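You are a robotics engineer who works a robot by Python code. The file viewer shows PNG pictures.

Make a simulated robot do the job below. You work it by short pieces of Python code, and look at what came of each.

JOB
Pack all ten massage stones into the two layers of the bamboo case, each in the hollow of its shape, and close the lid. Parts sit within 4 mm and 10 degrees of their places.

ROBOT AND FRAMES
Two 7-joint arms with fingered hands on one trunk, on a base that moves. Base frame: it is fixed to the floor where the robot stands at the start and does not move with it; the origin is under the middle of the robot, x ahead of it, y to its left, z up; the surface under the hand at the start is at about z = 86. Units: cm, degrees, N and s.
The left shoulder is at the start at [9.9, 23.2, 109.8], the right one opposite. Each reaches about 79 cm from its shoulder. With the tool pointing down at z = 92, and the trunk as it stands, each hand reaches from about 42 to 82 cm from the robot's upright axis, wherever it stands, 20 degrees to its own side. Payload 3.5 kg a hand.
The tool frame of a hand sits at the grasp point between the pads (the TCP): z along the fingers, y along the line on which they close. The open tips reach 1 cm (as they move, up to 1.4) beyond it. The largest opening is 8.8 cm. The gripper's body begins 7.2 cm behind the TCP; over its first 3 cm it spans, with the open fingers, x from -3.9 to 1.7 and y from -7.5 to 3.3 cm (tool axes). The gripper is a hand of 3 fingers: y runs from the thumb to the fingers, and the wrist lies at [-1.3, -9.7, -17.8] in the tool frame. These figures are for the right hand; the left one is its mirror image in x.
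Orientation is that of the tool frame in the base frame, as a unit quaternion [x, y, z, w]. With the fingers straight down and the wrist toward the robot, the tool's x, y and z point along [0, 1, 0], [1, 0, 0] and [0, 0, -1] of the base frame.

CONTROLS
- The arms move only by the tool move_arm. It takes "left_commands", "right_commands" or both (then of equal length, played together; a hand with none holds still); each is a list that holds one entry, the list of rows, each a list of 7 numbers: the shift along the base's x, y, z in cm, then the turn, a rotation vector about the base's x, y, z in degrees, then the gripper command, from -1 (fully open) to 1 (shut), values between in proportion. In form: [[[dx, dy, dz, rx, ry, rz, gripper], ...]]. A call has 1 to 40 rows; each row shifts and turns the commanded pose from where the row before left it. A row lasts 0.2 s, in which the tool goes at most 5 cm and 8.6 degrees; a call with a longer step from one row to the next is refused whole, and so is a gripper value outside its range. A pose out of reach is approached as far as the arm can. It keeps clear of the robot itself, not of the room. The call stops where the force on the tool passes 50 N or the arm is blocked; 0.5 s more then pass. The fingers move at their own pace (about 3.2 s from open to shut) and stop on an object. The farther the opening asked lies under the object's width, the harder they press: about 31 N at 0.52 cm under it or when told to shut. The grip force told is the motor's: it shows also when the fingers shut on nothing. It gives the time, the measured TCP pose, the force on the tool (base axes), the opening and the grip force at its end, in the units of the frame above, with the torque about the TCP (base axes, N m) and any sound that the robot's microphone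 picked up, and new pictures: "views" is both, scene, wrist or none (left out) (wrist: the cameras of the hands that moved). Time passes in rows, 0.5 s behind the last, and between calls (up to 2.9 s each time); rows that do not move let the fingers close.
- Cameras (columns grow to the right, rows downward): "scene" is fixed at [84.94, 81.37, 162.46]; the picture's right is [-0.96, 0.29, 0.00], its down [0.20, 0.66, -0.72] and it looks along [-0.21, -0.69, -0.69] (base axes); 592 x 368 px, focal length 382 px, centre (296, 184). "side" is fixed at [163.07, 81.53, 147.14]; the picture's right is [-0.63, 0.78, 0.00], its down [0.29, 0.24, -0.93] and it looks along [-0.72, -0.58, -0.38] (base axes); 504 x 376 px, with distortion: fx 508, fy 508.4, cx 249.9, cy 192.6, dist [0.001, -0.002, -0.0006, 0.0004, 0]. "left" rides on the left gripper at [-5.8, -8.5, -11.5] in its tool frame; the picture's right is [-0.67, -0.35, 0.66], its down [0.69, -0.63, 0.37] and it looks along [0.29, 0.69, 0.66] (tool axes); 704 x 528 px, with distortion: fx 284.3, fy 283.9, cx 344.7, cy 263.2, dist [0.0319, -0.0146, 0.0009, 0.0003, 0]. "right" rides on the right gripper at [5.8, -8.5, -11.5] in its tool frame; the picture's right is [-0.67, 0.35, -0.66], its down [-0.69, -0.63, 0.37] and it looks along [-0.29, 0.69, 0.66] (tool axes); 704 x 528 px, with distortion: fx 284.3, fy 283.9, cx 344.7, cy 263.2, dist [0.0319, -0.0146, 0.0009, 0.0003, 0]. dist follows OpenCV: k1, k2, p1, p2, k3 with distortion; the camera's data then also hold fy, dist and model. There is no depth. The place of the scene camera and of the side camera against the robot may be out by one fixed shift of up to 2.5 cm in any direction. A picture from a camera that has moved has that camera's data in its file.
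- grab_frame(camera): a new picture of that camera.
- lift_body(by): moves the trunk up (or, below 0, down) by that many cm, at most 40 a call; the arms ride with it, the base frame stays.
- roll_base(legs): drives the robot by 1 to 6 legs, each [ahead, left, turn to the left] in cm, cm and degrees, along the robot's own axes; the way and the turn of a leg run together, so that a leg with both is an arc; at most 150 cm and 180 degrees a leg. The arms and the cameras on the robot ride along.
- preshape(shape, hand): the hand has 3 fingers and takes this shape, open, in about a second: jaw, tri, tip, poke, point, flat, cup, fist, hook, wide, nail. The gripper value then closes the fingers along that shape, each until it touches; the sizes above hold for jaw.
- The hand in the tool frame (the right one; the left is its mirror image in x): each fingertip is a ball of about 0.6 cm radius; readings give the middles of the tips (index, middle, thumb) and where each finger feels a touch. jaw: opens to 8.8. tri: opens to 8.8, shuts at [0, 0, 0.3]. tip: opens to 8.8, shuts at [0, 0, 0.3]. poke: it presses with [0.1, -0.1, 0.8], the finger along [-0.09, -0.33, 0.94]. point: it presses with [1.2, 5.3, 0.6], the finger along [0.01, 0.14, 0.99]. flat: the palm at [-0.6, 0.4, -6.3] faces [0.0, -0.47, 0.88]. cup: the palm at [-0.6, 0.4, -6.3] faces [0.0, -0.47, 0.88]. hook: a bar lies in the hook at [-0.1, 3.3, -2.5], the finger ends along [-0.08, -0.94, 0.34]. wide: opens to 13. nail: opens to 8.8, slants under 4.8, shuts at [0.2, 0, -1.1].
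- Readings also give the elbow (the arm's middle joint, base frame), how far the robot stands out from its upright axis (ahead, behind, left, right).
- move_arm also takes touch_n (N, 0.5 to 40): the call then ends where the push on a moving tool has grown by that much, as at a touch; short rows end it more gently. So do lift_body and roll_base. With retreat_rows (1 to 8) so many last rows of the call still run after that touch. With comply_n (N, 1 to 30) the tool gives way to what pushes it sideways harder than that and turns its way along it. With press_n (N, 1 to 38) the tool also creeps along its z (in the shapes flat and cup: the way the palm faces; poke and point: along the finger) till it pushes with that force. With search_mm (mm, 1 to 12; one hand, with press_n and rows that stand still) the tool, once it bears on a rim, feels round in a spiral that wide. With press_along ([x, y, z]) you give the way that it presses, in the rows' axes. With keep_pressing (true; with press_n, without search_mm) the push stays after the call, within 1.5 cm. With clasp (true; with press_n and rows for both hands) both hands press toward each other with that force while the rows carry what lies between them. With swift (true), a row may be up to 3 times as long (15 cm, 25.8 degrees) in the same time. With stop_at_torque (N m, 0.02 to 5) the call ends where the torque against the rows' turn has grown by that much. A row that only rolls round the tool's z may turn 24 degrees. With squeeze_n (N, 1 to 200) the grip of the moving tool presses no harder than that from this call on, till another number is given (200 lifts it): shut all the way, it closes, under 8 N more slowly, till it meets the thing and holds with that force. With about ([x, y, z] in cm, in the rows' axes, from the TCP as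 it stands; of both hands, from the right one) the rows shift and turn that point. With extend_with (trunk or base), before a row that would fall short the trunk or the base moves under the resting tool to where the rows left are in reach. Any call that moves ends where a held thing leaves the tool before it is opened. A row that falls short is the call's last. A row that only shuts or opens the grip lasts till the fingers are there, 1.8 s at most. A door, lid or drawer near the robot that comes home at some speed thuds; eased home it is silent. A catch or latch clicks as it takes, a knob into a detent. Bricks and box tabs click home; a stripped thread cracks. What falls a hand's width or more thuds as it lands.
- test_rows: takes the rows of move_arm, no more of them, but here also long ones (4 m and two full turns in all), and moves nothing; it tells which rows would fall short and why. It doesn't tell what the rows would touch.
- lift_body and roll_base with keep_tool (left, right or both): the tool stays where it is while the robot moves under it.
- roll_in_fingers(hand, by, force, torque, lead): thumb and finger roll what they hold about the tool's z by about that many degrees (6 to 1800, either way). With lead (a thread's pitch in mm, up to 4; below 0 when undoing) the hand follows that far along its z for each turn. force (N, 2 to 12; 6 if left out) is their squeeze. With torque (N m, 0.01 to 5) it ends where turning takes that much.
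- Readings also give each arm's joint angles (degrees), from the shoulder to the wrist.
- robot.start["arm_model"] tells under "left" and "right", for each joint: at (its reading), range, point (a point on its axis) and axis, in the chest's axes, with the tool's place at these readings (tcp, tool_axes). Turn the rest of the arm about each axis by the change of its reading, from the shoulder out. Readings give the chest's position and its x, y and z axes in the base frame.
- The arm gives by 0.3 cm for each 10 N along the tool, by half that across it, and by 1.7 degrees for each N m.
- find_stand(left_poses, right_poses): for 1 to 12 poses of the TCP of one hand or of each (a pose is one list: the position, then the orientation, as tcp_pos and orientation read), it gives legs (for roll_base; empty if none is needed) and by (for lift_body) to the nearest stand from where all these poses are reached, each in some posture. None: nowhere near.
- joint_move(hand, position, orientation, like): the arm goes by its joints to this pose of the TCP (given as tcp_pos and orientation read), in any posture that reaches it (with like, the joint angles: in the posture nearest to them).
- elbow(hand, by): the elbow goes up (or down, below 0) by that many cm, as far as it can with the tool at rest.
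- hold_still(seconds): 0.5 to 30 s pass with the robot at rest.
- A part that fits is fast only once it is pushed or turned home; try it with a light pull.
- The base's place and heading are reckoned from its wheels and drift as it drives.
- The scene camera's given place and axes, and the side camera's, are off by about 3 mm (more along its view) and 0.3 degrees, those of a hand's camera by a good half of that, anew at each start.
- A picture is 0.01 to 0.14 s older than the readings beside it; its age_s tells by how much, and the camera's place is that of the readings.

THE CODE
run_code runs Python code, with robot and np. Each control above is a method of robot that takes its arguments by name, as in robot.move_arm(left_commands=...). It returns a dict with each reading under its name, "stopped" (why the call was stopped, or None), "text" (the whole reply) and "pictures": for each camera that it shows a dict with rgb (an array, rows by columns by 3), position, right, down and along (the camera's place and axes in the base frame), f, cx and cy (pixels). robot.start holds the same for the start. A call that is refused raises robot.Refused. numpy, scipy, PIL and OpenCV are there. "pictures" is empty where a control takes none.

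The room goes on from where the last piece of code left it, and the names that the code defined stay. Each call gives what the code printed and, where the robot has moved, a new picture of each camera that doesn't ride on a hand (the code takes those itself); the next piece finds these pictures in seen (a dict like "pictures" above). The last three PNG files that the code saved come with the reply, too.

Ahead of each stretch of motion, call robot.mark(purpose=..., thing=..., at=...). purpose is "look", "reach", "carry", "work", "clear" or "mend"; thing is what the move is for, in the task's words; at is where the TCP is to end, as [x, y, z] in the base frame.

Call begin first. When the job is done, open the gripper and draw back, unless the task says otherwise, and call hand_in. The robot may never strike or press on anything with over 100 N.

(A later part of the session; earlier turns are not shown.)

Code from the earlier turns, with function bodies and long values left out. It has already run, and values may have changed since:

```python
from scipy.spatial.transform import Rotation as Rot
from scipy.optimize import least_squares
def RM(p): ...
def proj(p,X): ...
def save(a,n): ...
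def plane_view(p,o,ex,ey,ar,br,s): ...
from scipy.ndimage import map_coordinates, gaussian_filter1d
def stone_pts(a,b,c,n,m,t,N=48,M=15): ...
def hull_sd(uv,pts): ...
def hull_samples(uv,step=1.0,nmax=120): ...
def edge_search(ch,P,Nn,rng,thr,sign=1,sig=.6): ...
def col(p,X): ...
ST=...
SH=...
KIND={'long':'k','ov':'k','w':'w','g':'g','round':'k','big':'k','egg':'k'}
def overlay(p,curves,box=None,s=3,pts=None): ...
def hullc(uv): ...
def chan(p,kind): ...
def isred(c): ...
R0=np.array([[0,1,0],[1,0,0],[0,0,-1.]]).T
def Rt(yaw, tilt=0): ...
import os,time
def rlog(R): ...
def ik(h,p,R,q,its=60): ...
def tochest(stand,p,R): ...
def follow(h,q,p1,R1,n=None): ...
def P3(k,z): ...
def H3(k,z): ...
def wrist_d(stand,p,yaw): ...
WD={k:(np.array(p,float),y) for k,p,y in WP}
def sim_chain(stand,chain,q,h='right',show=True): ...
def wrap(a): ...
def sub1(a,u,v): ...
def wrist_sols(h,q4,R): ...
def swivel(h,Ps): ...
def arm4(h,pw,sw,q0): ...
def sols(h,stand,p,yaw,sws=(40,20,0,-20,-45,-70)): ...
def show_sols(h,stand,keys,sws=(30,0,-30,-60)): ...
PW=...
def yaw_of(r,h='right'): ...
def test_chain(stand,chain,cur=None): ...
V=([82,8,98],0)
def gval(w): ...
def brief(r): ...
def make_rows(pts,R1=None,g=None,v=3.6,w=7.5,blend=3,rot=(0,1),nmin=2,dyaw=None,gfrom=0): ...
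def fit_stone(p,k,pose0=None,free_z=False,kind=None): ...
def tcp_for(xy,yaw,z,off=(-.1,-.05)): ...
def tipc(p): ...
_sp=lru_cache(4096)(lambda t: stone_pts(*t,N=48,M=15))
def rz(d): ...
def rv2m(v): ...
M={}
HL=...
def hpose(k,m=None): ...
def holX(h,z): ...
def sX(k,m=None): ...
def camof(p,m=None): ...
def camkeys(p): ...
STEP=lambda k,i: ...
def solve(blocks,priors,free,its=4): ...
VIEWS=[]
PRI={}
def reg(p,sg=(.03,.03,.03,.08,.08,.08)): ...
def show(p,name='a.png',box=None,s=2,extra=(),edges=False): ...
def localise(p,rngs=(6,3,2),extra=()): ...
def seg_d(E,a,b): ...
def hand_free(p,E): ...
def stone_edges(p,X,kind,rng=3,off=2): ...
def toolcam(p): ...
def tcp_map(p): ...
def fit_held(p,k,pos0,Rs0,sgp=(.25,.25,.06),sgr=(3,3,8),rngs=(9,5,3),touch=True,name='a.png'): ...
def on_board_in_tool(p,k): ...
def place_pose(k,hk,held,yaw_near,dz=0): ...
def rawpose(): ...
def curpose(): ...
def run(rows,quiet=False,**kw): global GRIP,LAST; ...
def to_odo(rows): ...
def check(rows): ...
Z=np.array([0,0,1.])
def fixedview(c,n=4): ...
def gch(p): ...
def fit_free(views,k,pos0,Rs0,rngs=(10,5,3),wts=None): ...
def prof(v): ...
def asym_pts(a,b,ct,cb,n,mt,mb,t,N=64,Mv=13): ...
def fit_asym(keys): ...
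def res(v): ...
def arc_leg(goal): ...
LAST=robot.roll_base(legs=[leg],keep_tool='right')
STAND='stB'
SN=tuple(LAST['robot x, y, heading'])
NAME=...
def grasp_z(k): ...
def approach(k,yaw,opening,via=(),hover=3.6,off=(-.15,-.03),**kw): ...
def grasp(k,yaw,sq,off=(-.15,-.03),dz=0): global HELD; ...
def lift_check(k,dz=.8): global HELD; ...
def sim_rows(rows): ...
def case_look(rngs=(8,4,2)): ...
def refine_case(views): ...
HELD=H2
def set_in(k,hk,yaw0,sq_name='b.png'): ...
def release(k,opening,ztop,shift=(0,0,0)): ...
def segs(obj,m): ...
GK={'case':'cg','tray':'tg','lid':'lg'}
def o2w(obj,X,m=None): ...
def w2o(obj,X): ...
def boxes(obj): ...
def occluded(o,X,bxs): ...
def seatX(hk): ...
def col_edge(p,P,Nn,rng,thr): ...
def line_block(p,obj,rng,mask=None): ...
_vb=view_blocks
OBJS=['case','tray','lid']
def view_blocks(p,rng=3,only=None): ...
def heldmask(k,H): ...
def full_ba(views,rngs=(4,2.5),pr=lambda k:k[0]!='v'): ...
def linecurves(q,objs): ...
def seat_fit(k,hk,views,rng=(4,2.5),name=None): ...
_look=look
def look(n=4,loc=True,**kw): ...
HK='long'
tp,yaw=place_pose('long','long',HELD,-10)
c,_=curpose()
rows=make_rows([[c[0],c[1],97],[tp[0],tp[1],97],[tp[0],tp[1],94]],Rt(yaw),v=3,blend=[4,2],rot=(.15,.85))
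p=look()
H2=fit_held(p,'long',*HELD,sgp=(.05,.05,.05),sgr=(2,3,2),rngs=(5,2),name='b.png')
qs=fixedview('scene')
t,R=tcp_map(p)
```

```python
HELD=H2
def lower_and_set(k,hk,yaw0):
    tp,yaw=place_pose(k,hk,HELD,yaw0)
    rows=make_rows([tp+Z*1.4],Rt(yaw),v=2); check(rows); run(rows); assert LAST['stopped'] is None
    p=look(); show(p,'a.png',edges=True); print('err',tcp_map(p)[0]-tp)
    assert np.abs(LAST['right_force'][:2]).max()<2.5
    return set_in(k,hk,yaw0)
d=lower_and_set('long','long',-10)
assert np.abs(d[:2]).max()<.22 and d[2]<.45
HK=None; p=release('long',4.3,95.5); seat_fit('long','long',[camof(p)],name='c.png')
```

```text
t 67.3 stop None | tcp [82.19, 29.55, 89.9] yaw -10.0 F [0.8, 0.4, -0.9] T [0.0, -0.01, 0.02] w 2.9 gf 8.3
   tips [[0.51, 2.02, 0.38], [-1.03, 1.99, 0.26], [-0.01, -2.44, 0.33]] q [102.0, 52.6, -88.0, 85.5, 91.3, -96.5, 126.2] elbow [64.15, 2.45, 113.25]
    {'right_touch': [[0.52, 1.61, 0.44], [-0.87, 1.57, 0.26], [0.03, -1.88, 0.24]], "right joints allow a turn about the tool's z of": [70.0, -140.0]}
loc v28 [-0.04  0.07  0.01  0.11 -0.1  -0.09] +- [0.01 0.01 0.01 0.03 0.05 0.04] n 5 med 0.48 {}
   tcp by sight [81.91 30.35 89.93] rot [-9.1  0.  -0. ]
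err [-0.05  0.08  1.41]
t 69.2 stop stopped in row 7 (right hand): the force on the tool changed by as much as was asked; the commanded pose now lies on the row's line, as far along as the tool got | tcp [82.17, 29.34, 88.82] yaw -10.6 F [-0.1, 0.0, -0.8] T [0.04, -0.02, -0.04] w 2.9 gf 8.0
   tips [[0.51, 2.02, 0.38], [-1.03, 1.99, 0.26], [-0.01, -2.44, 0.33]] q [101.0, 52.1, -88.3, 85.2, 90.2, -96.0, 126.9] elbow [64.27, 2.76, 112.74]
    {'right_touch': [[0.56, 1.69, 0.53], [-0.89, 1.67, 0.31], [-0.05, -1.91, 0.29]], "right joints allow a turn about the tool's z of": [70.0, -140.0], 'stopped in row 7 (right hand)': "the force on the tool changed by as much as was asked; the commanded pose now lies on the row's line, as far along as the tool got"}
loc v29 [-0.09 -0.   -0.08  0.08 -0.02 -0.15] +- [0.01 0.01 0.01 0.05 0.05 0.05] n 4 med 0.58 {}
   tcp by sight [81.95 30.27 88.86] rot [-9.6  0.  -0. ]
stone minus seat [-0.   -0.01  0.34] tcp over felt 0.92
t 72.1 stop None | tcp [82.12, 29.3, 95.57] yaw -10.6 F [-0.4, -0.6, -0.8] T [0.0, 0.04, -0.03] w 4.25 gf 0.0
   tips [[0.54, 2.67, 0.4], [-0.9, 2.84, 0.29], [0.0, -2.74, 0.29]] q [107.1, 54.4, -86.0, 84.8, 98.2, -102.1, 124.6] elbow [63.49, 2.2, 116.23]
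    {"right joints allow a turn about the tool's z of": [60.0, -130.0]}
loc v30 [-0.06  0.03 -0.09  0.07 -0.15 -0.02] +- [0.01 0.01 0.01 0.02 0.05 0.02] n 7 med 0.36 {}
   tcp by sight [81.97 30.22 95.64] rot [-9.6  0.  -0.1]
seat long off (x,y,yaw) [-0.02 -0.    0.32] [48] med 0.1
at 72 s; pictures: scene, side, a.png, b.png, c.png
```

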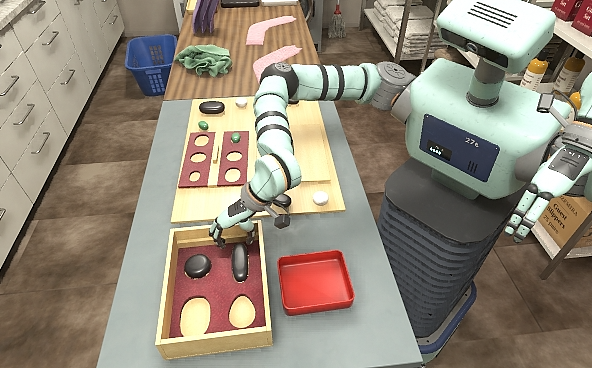

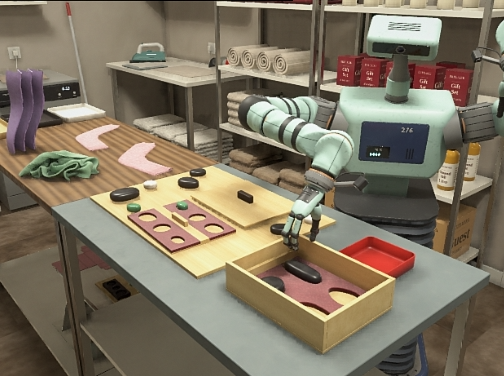

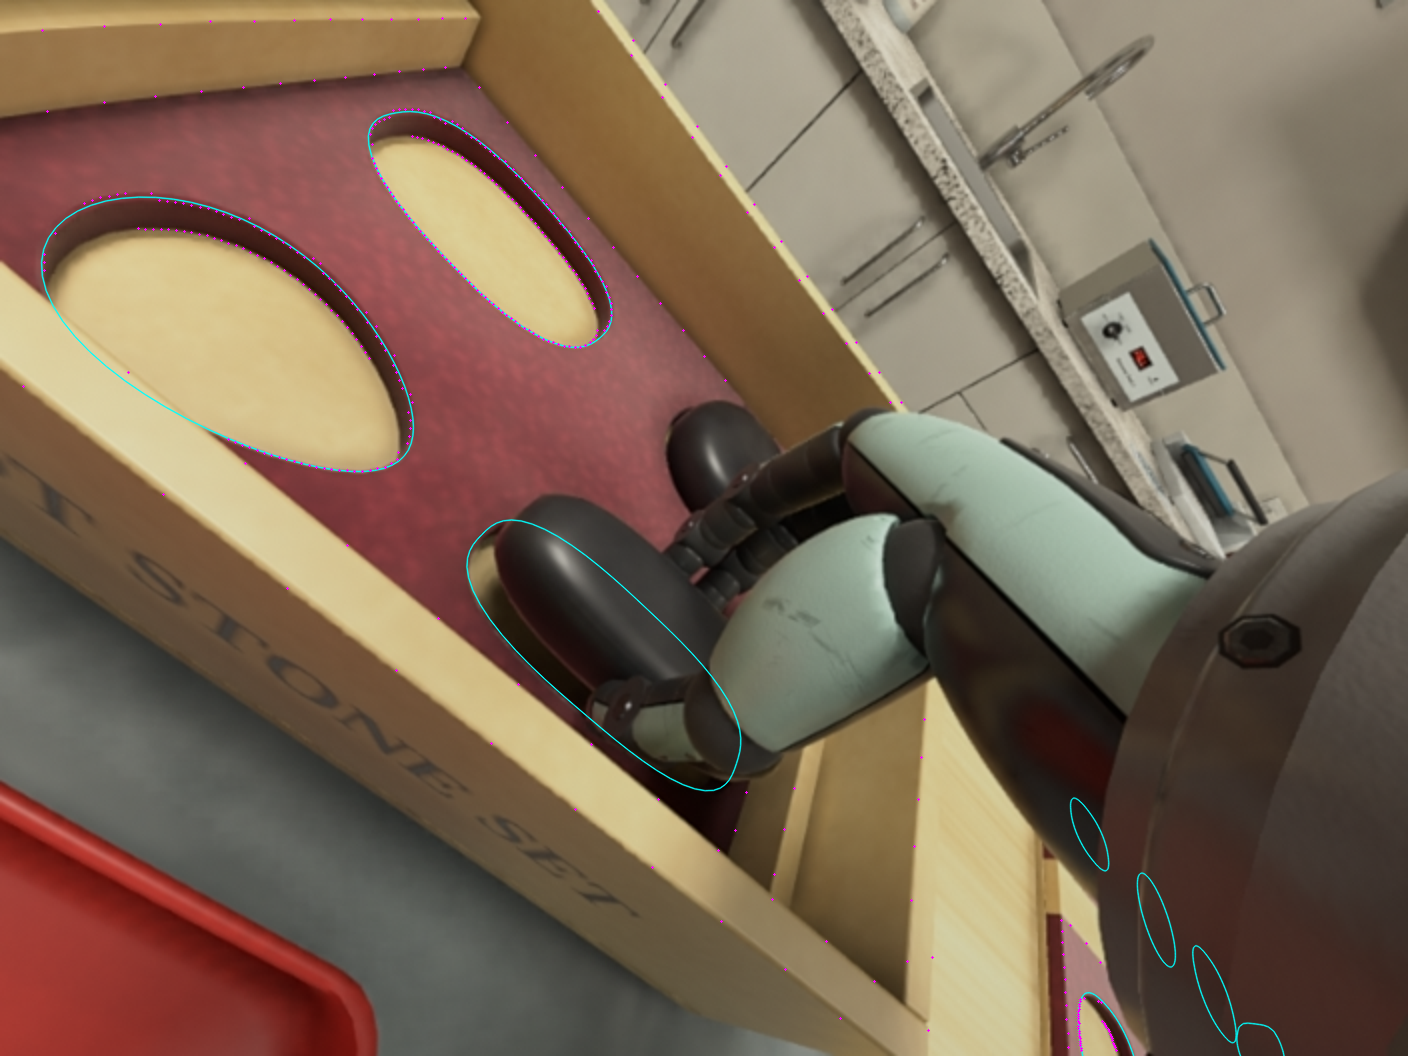

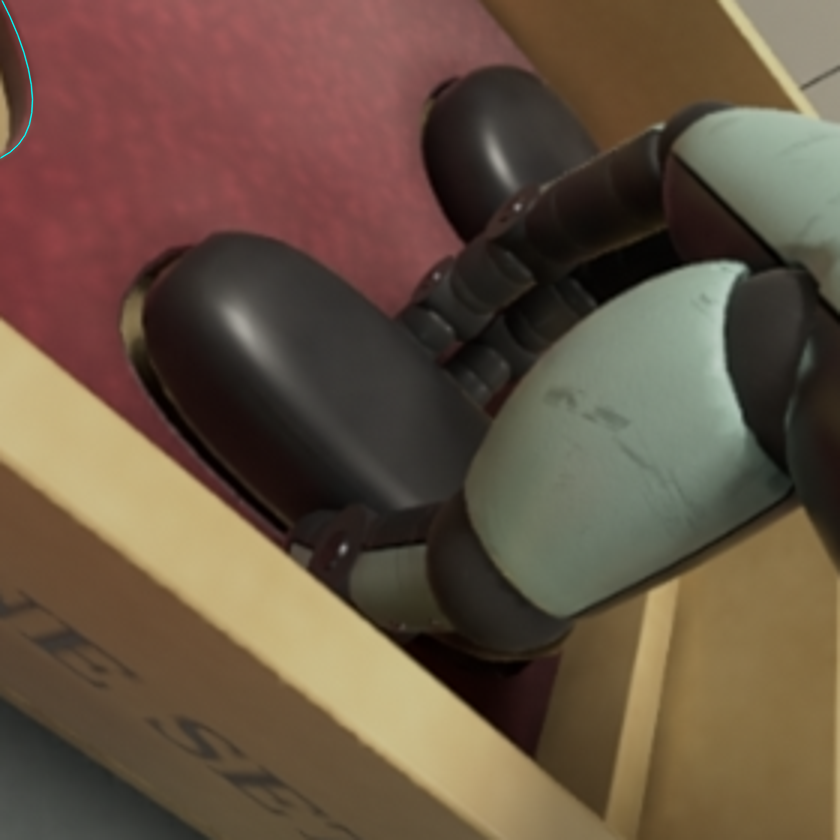

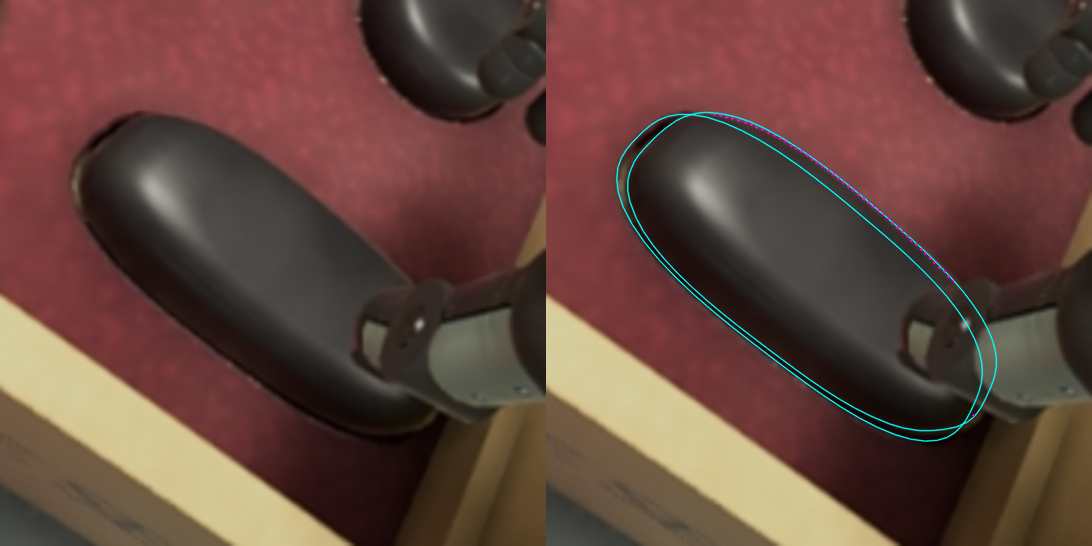

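```python
WD['hegg']=(WD['hegg'][0],80)
for ch in(['ov1','ovN','g1','gF','w2','wF','ov2'],['ov1','ovN','ov2','ovF','g1','gF','w2','wF'],['ov1','ovN','w2','wF','g1','gF','ov2'],['ov1','ovN','ov2','ovF','egg',V,'hegg'],['ov1','ovN','g1','gF','egg',V,'hegg']): test_chain(SN,ch)
for yw_ in(60,90,110,130): 
    WD['w1']=(WD['w1'][0],yw_); print(yw_,round(wrist_d((*SN,0),*WD['w1']),1)); test_chain(SN,[([70,20,97],45),'w1',([70,5,97],30),'wN'])
```

```text
{'ov1': 1, 'ovN': 4, 'g1': 7, 'gF': 10, 'w2': 13, 'wF': 16, 'ov2': 19} -> right hand would fall short: row 19, 20, 21 (row 19: joint 2 at its end (1 is at the shoulder); short by 9.0 cm and 24.0 degrees; another posture of the arm reaches the last pose; with extend_with the
   {'ov1': 1, 'ovN': 4, 'ov2': 7, 'ovF': 10, 'g1': 13, 'gF': 16, 'w2': 19, 'wF': 22} -> right hand would fall short: row 7, 8, 9, 10, 14 (row 7: joint 2, 7 at its end (1 is at the shoulder); short by 10.7 cm and 27.0 degrees; another posture of the arm reaches the last pose; with extend_
   {'ov1': 1, 'ovN': 4, 'w2': 7, 'wF': 10, 'g1': 13, 'gF': 16, 'ov2': 19} -> right hand would fall short: row 19, 20, 21 (row 19: joint 2, 7 at its end (1 is at the shoulder); short by 8.6 cm and 20.0 degrees; another posture of the arm reaches the last pose; with extend_with 
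   {'ov1': 1, 'ovN': 4, 'ov2': 7, 'ovF': 10, 'egg': 13, 'via': 16, 'hegg': 17} -> right hand would fall short: row 7, 8, 9, 10, 13, 14, 15, 16 (row 7: joint 2, 7 at its end (1 is at the shoulder); short by 10.7 cm and 27.0 degrees; another posture of the arm reaches the last pose; 
   {'ov1': 1, 'ovN': 4, 'g1': 7, 'gF': 10, 'egg': 13, 'via': 16, 'hegg': 17} -> every row is in reach
60 20.6
   {'via': 1, 'w1': 2, 'wN': 6} -> right hand would fall short: row 2, 3, 4 (row 2: joint 4 at its end (1 is at the shoulder); short by 3.0 cm and 3.0 degrees; another posture of the arm reaches the last pose; with extend_with the robo
90 25.2
   {'via': 1, 'w1': 2, 'wN': 6} -> every row is in reach
110 28.6
   {'via': 1, 'w1': 2, 'wN': 6} -> every row is in reach
130 31.7
   {'via': 1, 'w1': 2, 'wN': 6} -> every row is in reach
at 72 s; pictures: scene, side
```

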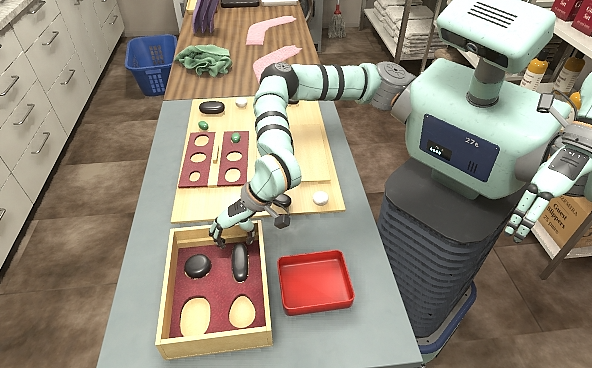

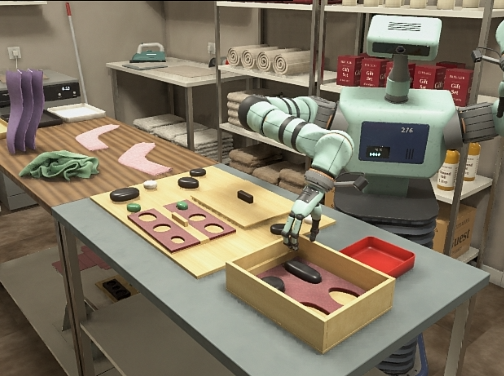

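```python
def carry_tray(k,hk,yaw0,zc=92.3,via=()):
    global HELD
    tp,yaw=place_pose(k,hk,HELD,yaw0); c,_=curpose()
    rows=make_rows([[c[0],c[1],zc]]+list(via)+[[tp[0],tp[1],zc],tp+Z*1.4],Rt(yaw),v=3,blend=[1.8]+[5]*len(via)+[1.5],rot=(.1,.92)); check(rows)
    robot.mark(purpose="carry",thing=NAME[k],at=list(map(float,tp)))
    run(rows); assert LAST['stopped'] is None
    p=look(); print('err',tcp_map(p)[0]-tp)
    H=fit_held(p,k,*HELD,sgp=(.04,.04,.04),sgr=(1.5,1.5,1.5),rngs=(4,2),name='b.png')
    assert np.abs(H[0]-HELD[0]).max()<.15
    HELD=H
approach('ov1',M['s_ov1'][2]+90,5.5,via=[[69.5,16.3,96.2]],blend=3)
grasp('ov1',M['s_ov1'][2]+90,5,dz=.03); HK='ov1'
assert len(LAST['right_touch'])==3 and abs(HELD[0][2]-.2)<.17
carry_tray('ov1','ovN',-14)
```

```text
t 74.9 stop None | tcp [67.41, 13.63, 91.97] yaw 43.1 F [-0.6, -0.8, 0.3] T [0.01, -0.02, 0.01] w 5.62 gf 0.1
   tips [[0.56, 3.3, 0.41], [-0.98, 3.32, 0.29], [-0.02, -3.43, 0.27]] q [85.8, 103.6, -76.2, 136.5, 83.7, -55.5, 65.0] elbow [52.67, -20.95, 116.79]
    {"right joints allow a turn about the tool's z of": [70.0, -100.0]}
loc v31 [ 0.03 -0.08 -0.    0.13 -0.04  0.01] +- [0.02 0.01 0.02 0.02 0.05 0.04] n 8 med 0.33 {'s_ov1': array([ 67.56,  14.21, -45.88])}
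   tcp by sight [67.54 14.3  92.03] rot [44.  -0.2  0.2]
t 77.7 stop None | tcp [67.35, 13.5, 88.42] yaw 43.1 F [-1.1, 0.1, -0.2] T [0.01, 0.02, 0.0] w 3.46 gf 4.8
   tips [[0.48, 2.22, 0.34], [-1.01, 2.22, 0.28], [0.0, -2.61, 0.32]] q [80.8, 100.7, -78.0, 136.3, 74.0, -53.1, 69.3] elbow [53.83, -20.32, 115.44]
    {'right_touch': [[0.39, 1.84, 0.36], [-0.92, 1.7, 0.28], [-0.01, -2.25, 0.35]], "right joints allow a turn about the tool's z of": [70.0, -120.0]}
loc v32 [ 0.05 -0.01 -0.    0.06 -0.05 -0.01] +- [0.02 0.01 0.01 0.02 0.04 0.04] n 7 med 0.39 {}
   tcp by sight [67.41 14.22 88.42] rot [44.1  0.2  0. ]
held ov1 pos [-0.18 -0.23  0.22] change [-0.07 -0.34  0.01 -0.17 -0.19  2.27] +- [0.02 0.03 0.05 0.98 0.97 2.78] n 45 med 0.26 euler in level tool [-92.3  -0.2   0.4]
t 80.7 stop None | tcp [77.89, -0.2, 90.19] yaw -12.3 F [-0.3, 0.0, -1.6] T [0.0, 0.0, 0.03] w 3.39 gf 4.9
   tips [[0.48, 2.22, 0.34], [-1.01, 2.22, 0.28], [0.0, -2.61, 0.32]] q [78.9, 105.8, -76.5, 121.3, 81.0, -77.6, 109.1] elbow [51.74, -22.03, 116.42]
    {'right_touch': [[0.44, 1.81, 0.29], [-0.82, 1.8, 0.28], [0.01, -2.12, 0.26]], "right joints allow a turn about the tool's z of": [50.0, -40.0]}
loc v33 [-0.04 -0.01 -0.07 -0.03 -0.14  0.02] +- [0.01 0.01 0.02 0.03 0.06 0.03] n 8 med 0.35 {}
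   tcp by sight [78.24  0.67 90.15] rot [-11.4  -0.1  -0.3]
err [-0.   -0.    1.35]
held ov1 pos [-0.21 -0.19  0.22] change [-0.03  0.04 -0.    0.07 -0.21  0.02] +- [0.01 0.02 0.03 1.37 1.3  1.29] n 42 med 0.22 euler in level tool [-92.3  -0.4   0.4]
at 81 s; pictures: scene, side, a.png, b.png
```

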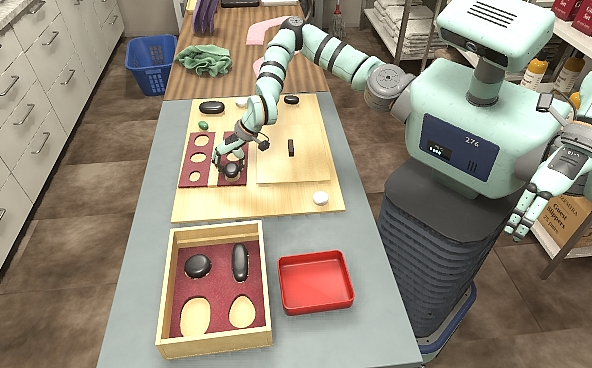

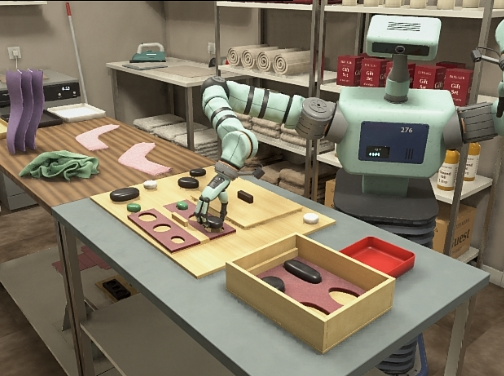

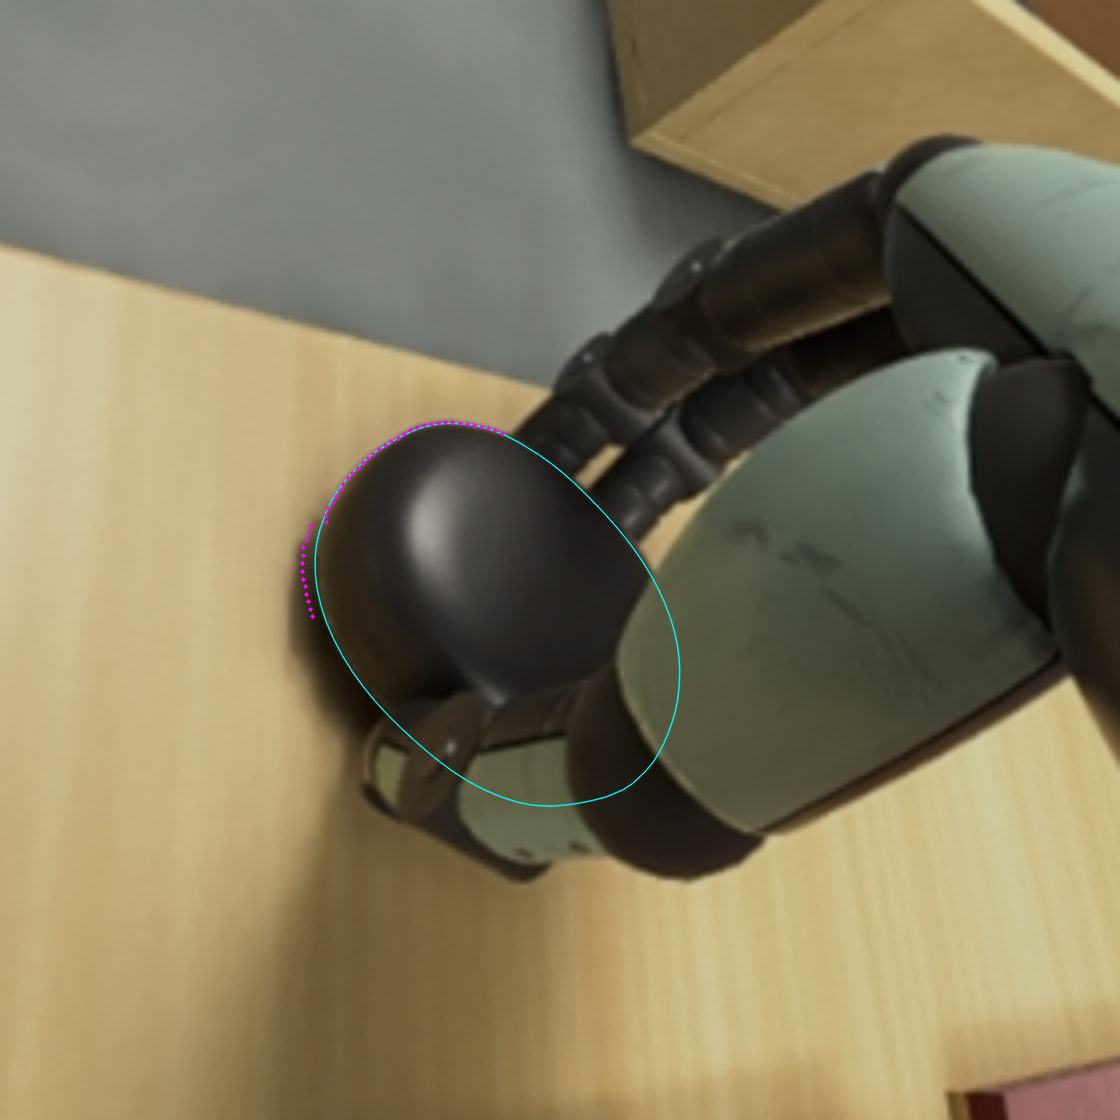

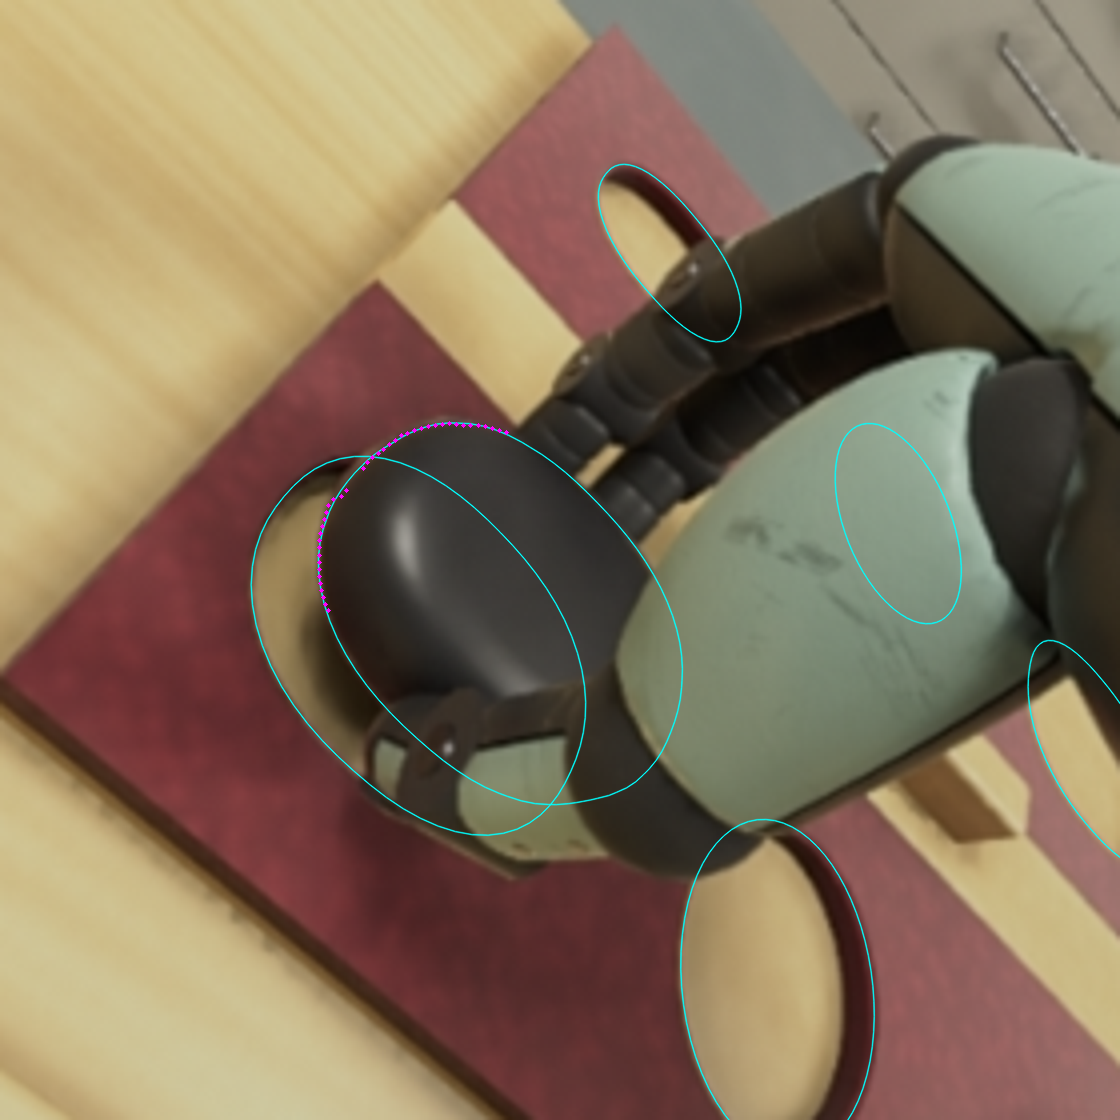

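```python
d=set_in('ov1','ovN',-14)
assert np.abs(d[:2]).max()<.22 and d[2]<.45
HK=None; p=release('ov1',4.9,93.5); seat_fit('ov1','ovN',[camof(p)],name='c.png')
for ch in(['g1','gF','w2','wF','egg',V,'hegg'],['w2','wF','g1','gF','egg',V,'hegg']): test_chain(SN,ch)
```

```text
t 82.8 stop stopped in row 7 (right hand): the force on the tool changed by as much as was asked; the commanded pose now lies on the row's line, as far along as the tool got | tcp [77.93, -0.05, 89.07] yaw -12.7 F [0.3, -0.6, 0.3] T [0.01, 0.0, 0.01] w 3.42 gf 4.6
   tips [[0.53, 2.06, 0.34], [-0.86, 2.23, 0.34], [0.04, -2.64, 0.28]] q [77.7, 104.9, -76.9, 121.1, 79.1, -76.5, 110.8] elbow [52.37, -21.53, 116.14]
    {'right_touch': [[0.45, 1.85, 0.35], [-0.91, 1.76, 0.27], [0.07, -2.16, 0.23]], "right joints allow a turn about the tool's z of": [50.0, -40.0], 'stopped in row 7 (right hand)': "the force on the tool changed by as much as was asked; the commanded pose now lies on the row's line, as far along as the tool got"}
loc v34 [ 0.   -0.01 -0.06 -0.05 -0.18  0.06] +- [0.01 0.01 0.02 0.06 0.06 0.06] n 5 med 0.35 {}
   tcp by sight [78.31  0.81 89.06] rot [-11.8  -0.1   0.2]
stone minus seat [0.1  0.11 0.25] tcp over felt 0.83
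t 85.5 stop None | tcp [78.04, -0.05, 93.53] yaw -12.7 F [0.3, -0.9, 0.6] T [-0.03, 0.0, 0.02] w 4.92 gf 0.0
   tips [[0.44, 3.03, 0.37], [-0.89, 3.13, 0.29], [0.03, -3.18, 0.33]] q [81.6, 107.5, -73.1, 121.0, 87.9, -81.7, 106.9] elbow [51.03, -22.12, 117.11]
    {"right joints allow a turn about the tool's z of": [50.0, -100.0]}
loc v35 [ 0.05 -0.06 -0.11  0.04 -0.08 -0.04] +- [0.01 0.01 0.02 0.04 0.07 0.03] n 7 med 0.32 {}
   tcp by sight [78.27  0.76 93.61] rot [-11.9  -0.    0.3]
seat ov1 off (x,y,yaw) [0.11 0.11 2.15] [54] med 0.07
   {'g1': 1, 'gF': 4, 'w2': 7, 'wF': 10, 'egg': 13, 'via': 16, 'hegg': 17} -> every row is in reach
   {'w2': 1, 'wF': 4, 'g1': 7, 'gF': 10, 'egg': 13, 'via': 16, 'hegg': 17} -> every row is in reach
at 86 s; pictures: scene, side, b.png, c.png
```

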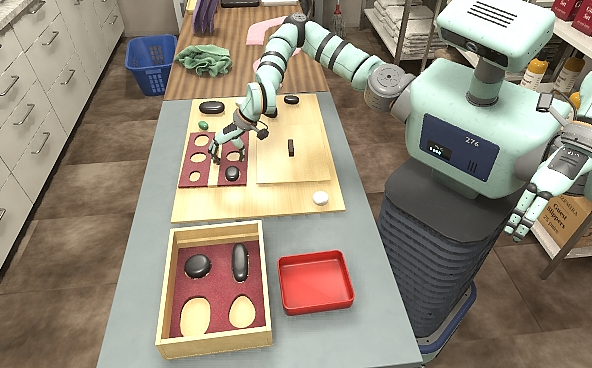

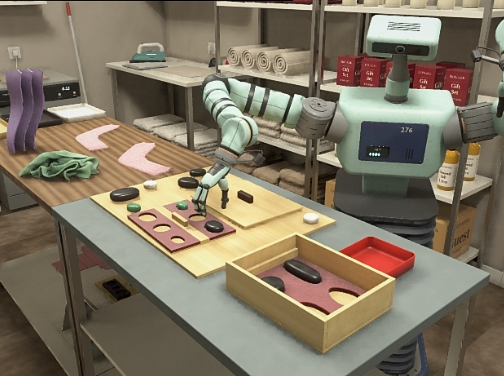

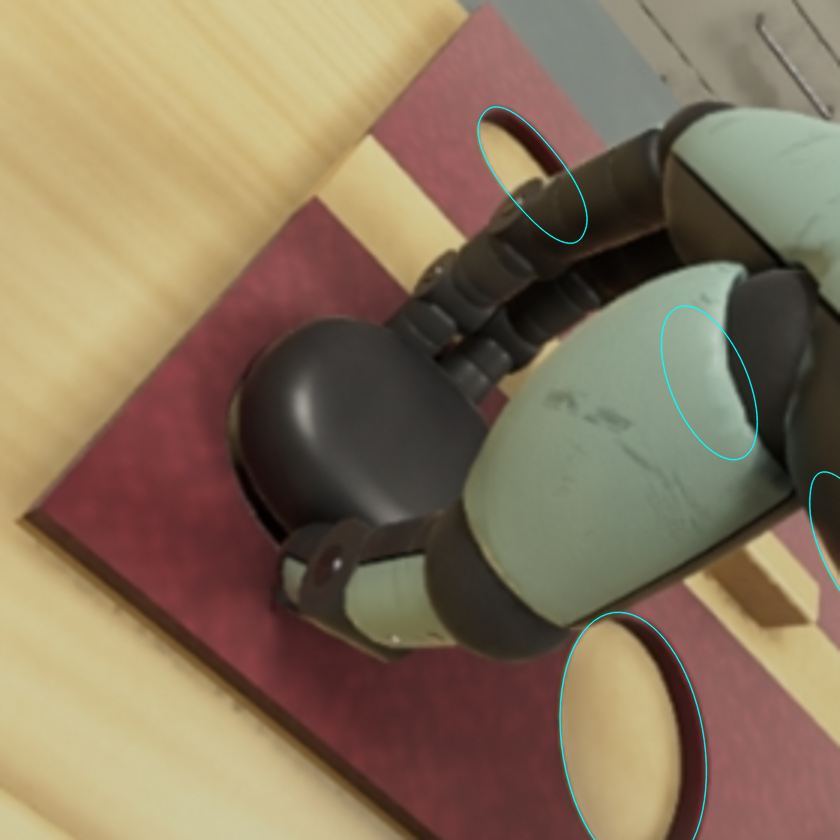

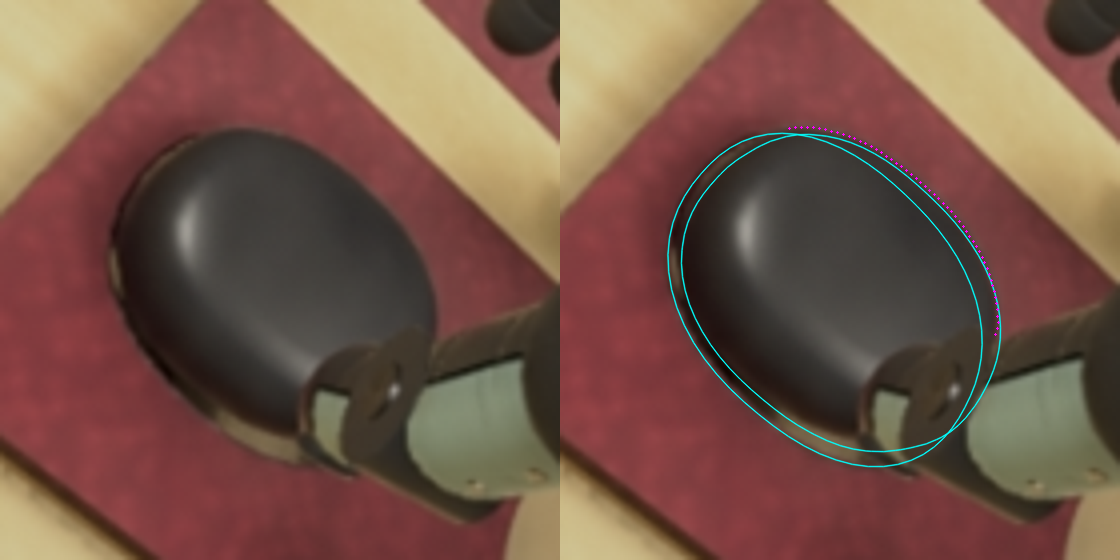

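```python
def approach(k,yaw,opening,via=(),hover=3.6,off=(-.15,-.08),g=None,**kw):
    tp=tcp_for(M['s_'+k],yaw,grasp_z(k),off)
    rows=make_rows(list(via)+[tp+Z*hover],Rt(yaw),gval(opening) if opening else g,**kw); check(rows+[[0,0,-hover/2,0,0,0,0]]*2)
    robot.mark(purpose="reach",thing=NAME[k],at=list(map(float,tp)))
    run(rows); assert LAST['stopped'] is None
    PRI['s_'+k]=(M['s_'+k].copy(),(.06,.06,1.5))
    p=look(extra=['s_'+k]); show(p,'c.png',edges=True); return p
grasp.__defaults__=((-.17,-.08),0)
approach('g1',M['s_g1'][2]+88,4.1,via=[[82.3,-22.5,93.8]],blend=2)
grasp('g1',M['s_g1'][2]+88,4,dz=.03); HK='g1'
```

```text
t 88.8 stop None | tcp [81.96, -26.14, 92.13] yaw 27.2 F [0.2, -0.2, -0.1] T [0.02, -0.02, -0.01] w 4.07 gf 0.0
   tips [[0.54, 2.64, 0.26], [-0.94, 2.58, 0.31], [0.02, -2.72, 0.3]] q [86.4, 116.7, -104.8, 68.7, 164.0, -53.3, -39.3] elbow [46.68, -24.57, 117.47]
    {"right joints allow a turn about the tool's z of": [150.0, 0.0]}
loc v36 [ 0.09 -0.08 -0.07  0.07 -0.12 -0.13] +- [0.01 0.01 0.01 0.05 0.05 0.03] n 7 med 0.44 {'s_g1': array([ 82.73, -25.58, -60.73])}
   tcp by sight [ 82.65 -25.3   92.12] rot [28.   0.4 -0.1]
t 91.8 stop None | tcp [82.06, -26.24, 88.54] yaw 26.8 F [0.2, -0.6, 0.5] T [0.02, -0.02, 0.01] w 2.11 gf 4.2
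   tips [[0.48, 1.66, 0.39], [-0.85, 1.68, 0.3], [0.0, -1.84, 0.18]] q [113.3, 114.9, -135.3, 67.3, 164.6, -47.9, -44.9] elbow [47.43, -24.53, 116.14]
    {'right_touch': [[0.49, 1.23, 0.39], [-0.88, 1.18, 0.2], [0.01, -1.32, 0.23]], "right joints allow a turn about the tool's z of": [20.0, 0.0]}
loc v37 [ 0.05  0.03  0.02  0.08  0.05 -0.  ] +- [0.01 0.01 0.01 0.04 0.05 0.04] n 6 med 0.51 {}
   tcp by sight [ 82.78 -25.42  88.4 ] rot [27.5  0.1 -0.1]
held g1 pos [-0.17 -0.03  0.19] change [-0.06  0.09 -0.02  0.   -0.29  1.95] +- [0.02 0.03 0.04 0.99 0.95 1.9 ] n 33 med 0.18 euler in level tool [-90.2  -0.2   0.1]
at 92 s; pictures: scene, side, c.png, a.png
```

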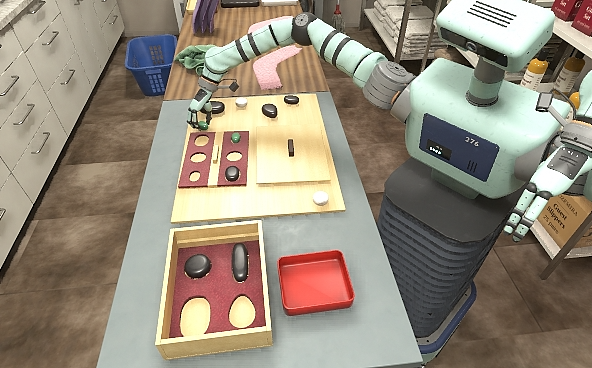

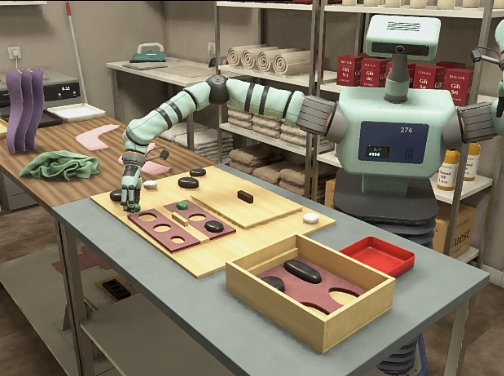

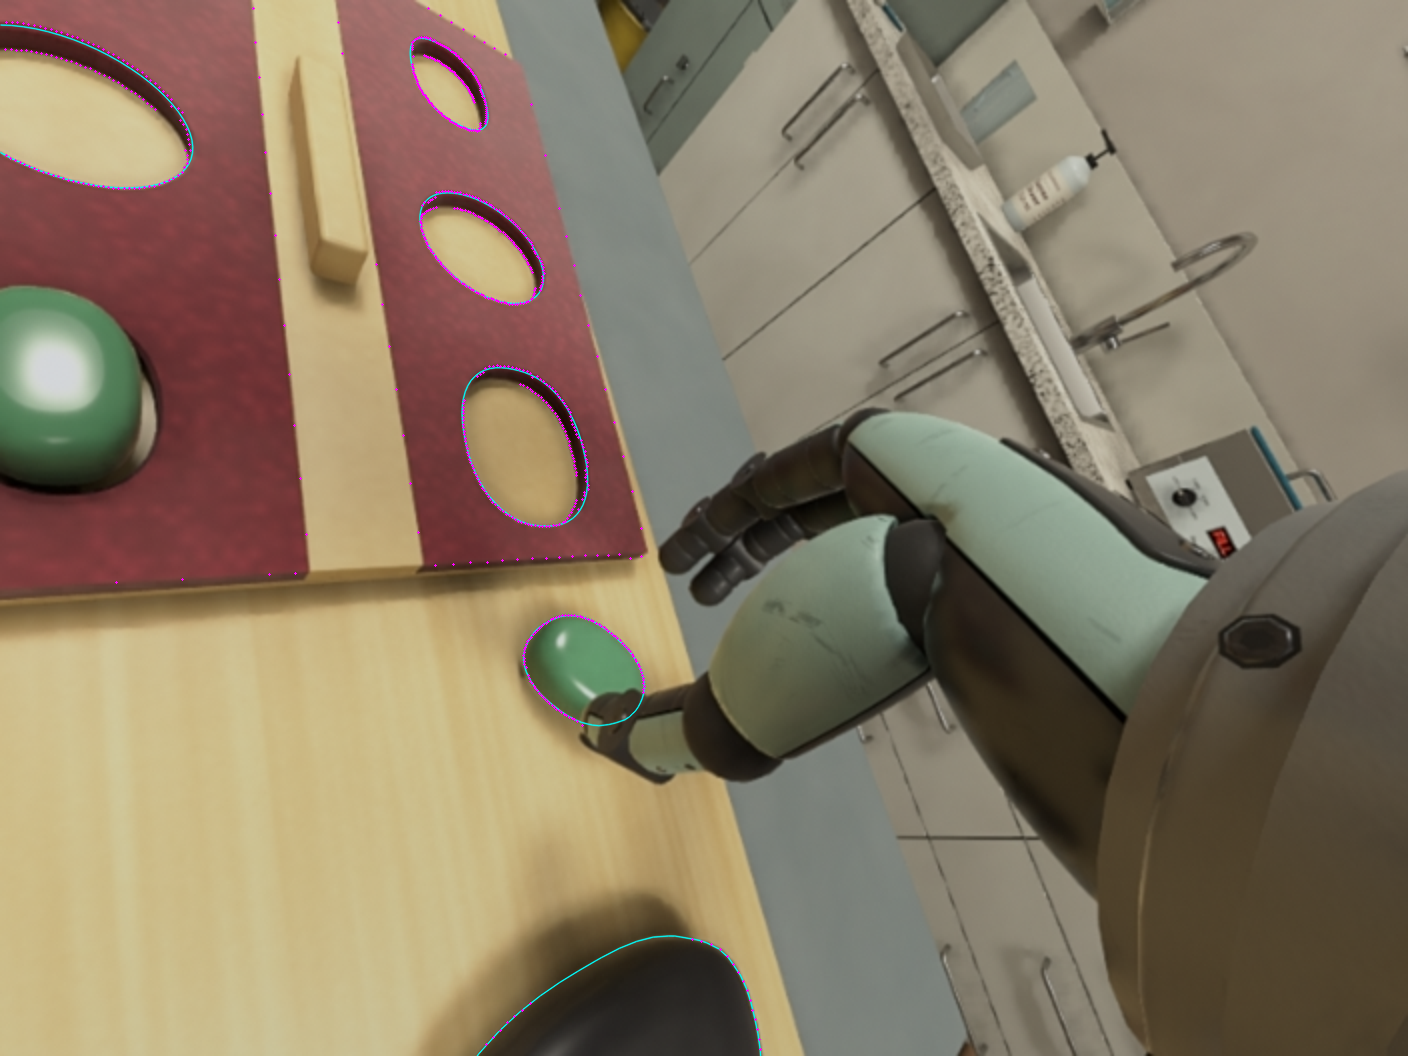

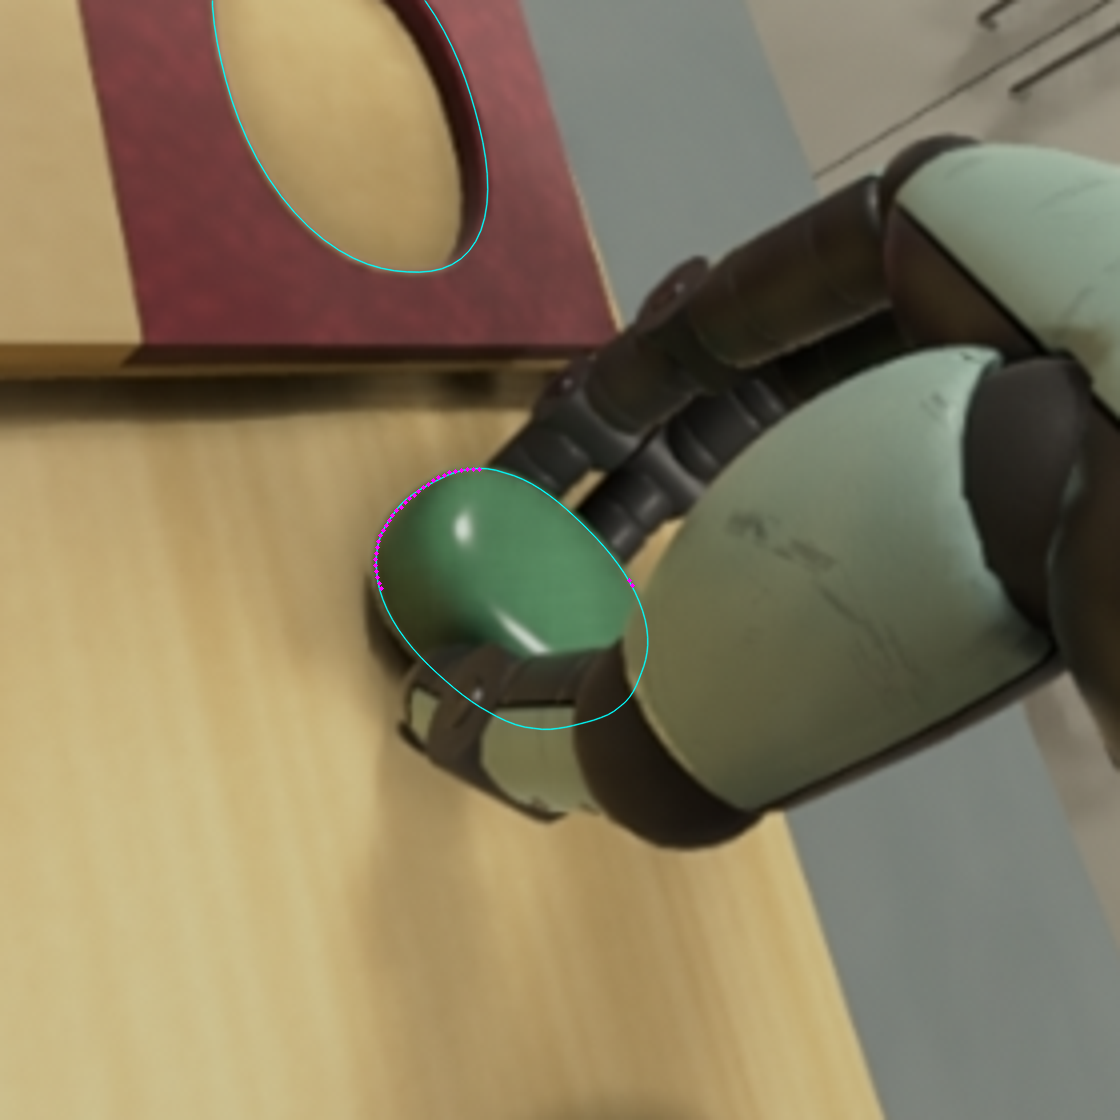

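```python
carry_tray('g1','gF',-14,zc=91.6)
d=set_in('g1','gF',-14,'a.png')
assert np.abs(d[:2]).max()<.22 and d[2]<.45
HK=None; p=release('g1',3.5,93.3); seat_fit('g1','gF',[camof(p)],name='c.png')
for ch in(['w2','wF','egg',V,'hegg'],): test_chain(SN,ch)
```

```text
t 94.6 stop None | tcp [88.05, -2.81, 90.26] yaw -14.8 F [-0.3, -0.5, -0.2] T [0.02, -0.01, -0.01] w 2.16 gf 4.2
   tips [[0.54, 1.53, 0.31], [-0.85, 1.68, 0.3], [0.0, -1.84, 0.18]] q [109.6, 94.9, -113.4, 94.8, 84.6, -62.0, 93.0] elbow [55.84, -17.3, 117.6]
    {'right_touch': [[0.35, 1.18, 0.28], [-0.85, 1.27, 0.27], [-0.09, -1.42, 0.19]], "right joints allow a turn about the tool's z of": [100.0, -30.0]}
loc v38 [ 0.   -0.05 -0.11  0.04  0.01  0.  ] +- [0.01 0.01 0.02 0.07 0.1  0.05] n 4 med 0.35 {}
   tcp by sight [88.36 -1.8  90.18] rot [-13.7  -0.1  -0.1]
err [0.03 0.05 1.42]
held g1 pos [-0.12 -0.05  0.18] change [ 0.04 -0.02 -0.    0.5  -0.85 -0.12] +- [0.02 0.02 0.03 1.47 1.39 1.3 ] n 33 med 0.33 euler in level tool [-90.1  -1.   -0.4]
t 96.6 stop stopped in row 7 (right hand): the force on the tool changed by as much as was asked; the commanded pose now lies on the row's line, as far along as the tool got | tcp [87.98, -2.98, 89.19] yaw -14.8 F [-0.9, 0.4, 0.5] T [-0.02, -0.01, -0.01] w 2.21 gf 4.5
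   tips [[0.54, 1.53, 0.31], [-0.85, 1.55, 0.41], [0.02, -1.9, 0.19]] q [108.0, 94.4, -113.6, 94.6, 83.1, -60.3, 93.7] elbow [56.19, -17.21, 117.65]
    {'right_touch': [[0.45, 1.06, 0.31], [-0.89, 1.14, 0.31], [-0.07, -1.45, 0.25]], "right joints allow a turn about the tool's z of": [100.0, -30.0], 'stopped in row 7 (right hand)': "the force on the tool changed by as much as was asked; the commanded pose now lies on the row's line, as far along as the tool got"}
loc v39 [-0.03 -0.16 -0.1   0.08 -0.01 -0.02] +- [0.01 0.01 0.02 0.07 0.1  0.05] n 3 med 0.35 {}
   tcp by sight [88.38 -1.94 89.06] rot [-13.7  -0.1  -0.1]
stone minus seat [ 0.04 -0.03  0.3 ] tcp over felt 0.83
t 99.2 stop None | tcp [88.07, -2.87, 93.52] yaw -14.8 F [-0.5, 0.6, -0.1] T [-0.01, -0.01, -0.02] w 3.35 gf 0.0
   tips [[0.5, 2.25, 0.29], [-0.91, 2.37, 0.34], [0.07, -2.39, 0.26]] q [112.1, 96.8, -110.6, 94.6, 89.1, -67.1, 90.0] elbow [55.04, -18.17, 118.54]
    {"right joints allow a turn about the tool's z of": [100.0, -110.0]}
loc v40 [-0.   -0.13  0.   -0.01 -0.    0.02] +- [0.01 0.01 0.03 0.08 0.11 0.05] n 3 med 0.35 {}
   tcp by sight [88.37 -1.97 93.42] rot [-13.8  -0.1  -0.1]
seat g1 off (x,y,yaw) [-0.07 -0.09  1.35] [34] med 0.09
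   {'w2': 1, 'wF': 4, 'egg': 7, 'via': 10, 'hegg': 11} -> right hand would fall short: row 11, 12, 13 (row 11: joint 1, 2 at its end (1 is at the shoulder); short by 17.9 cm and 42.0 degrees; another posture of the arm reaches the last pose; with extend_with
at 99 s; pictures: scene, side, b.png, a.png, c.png
```

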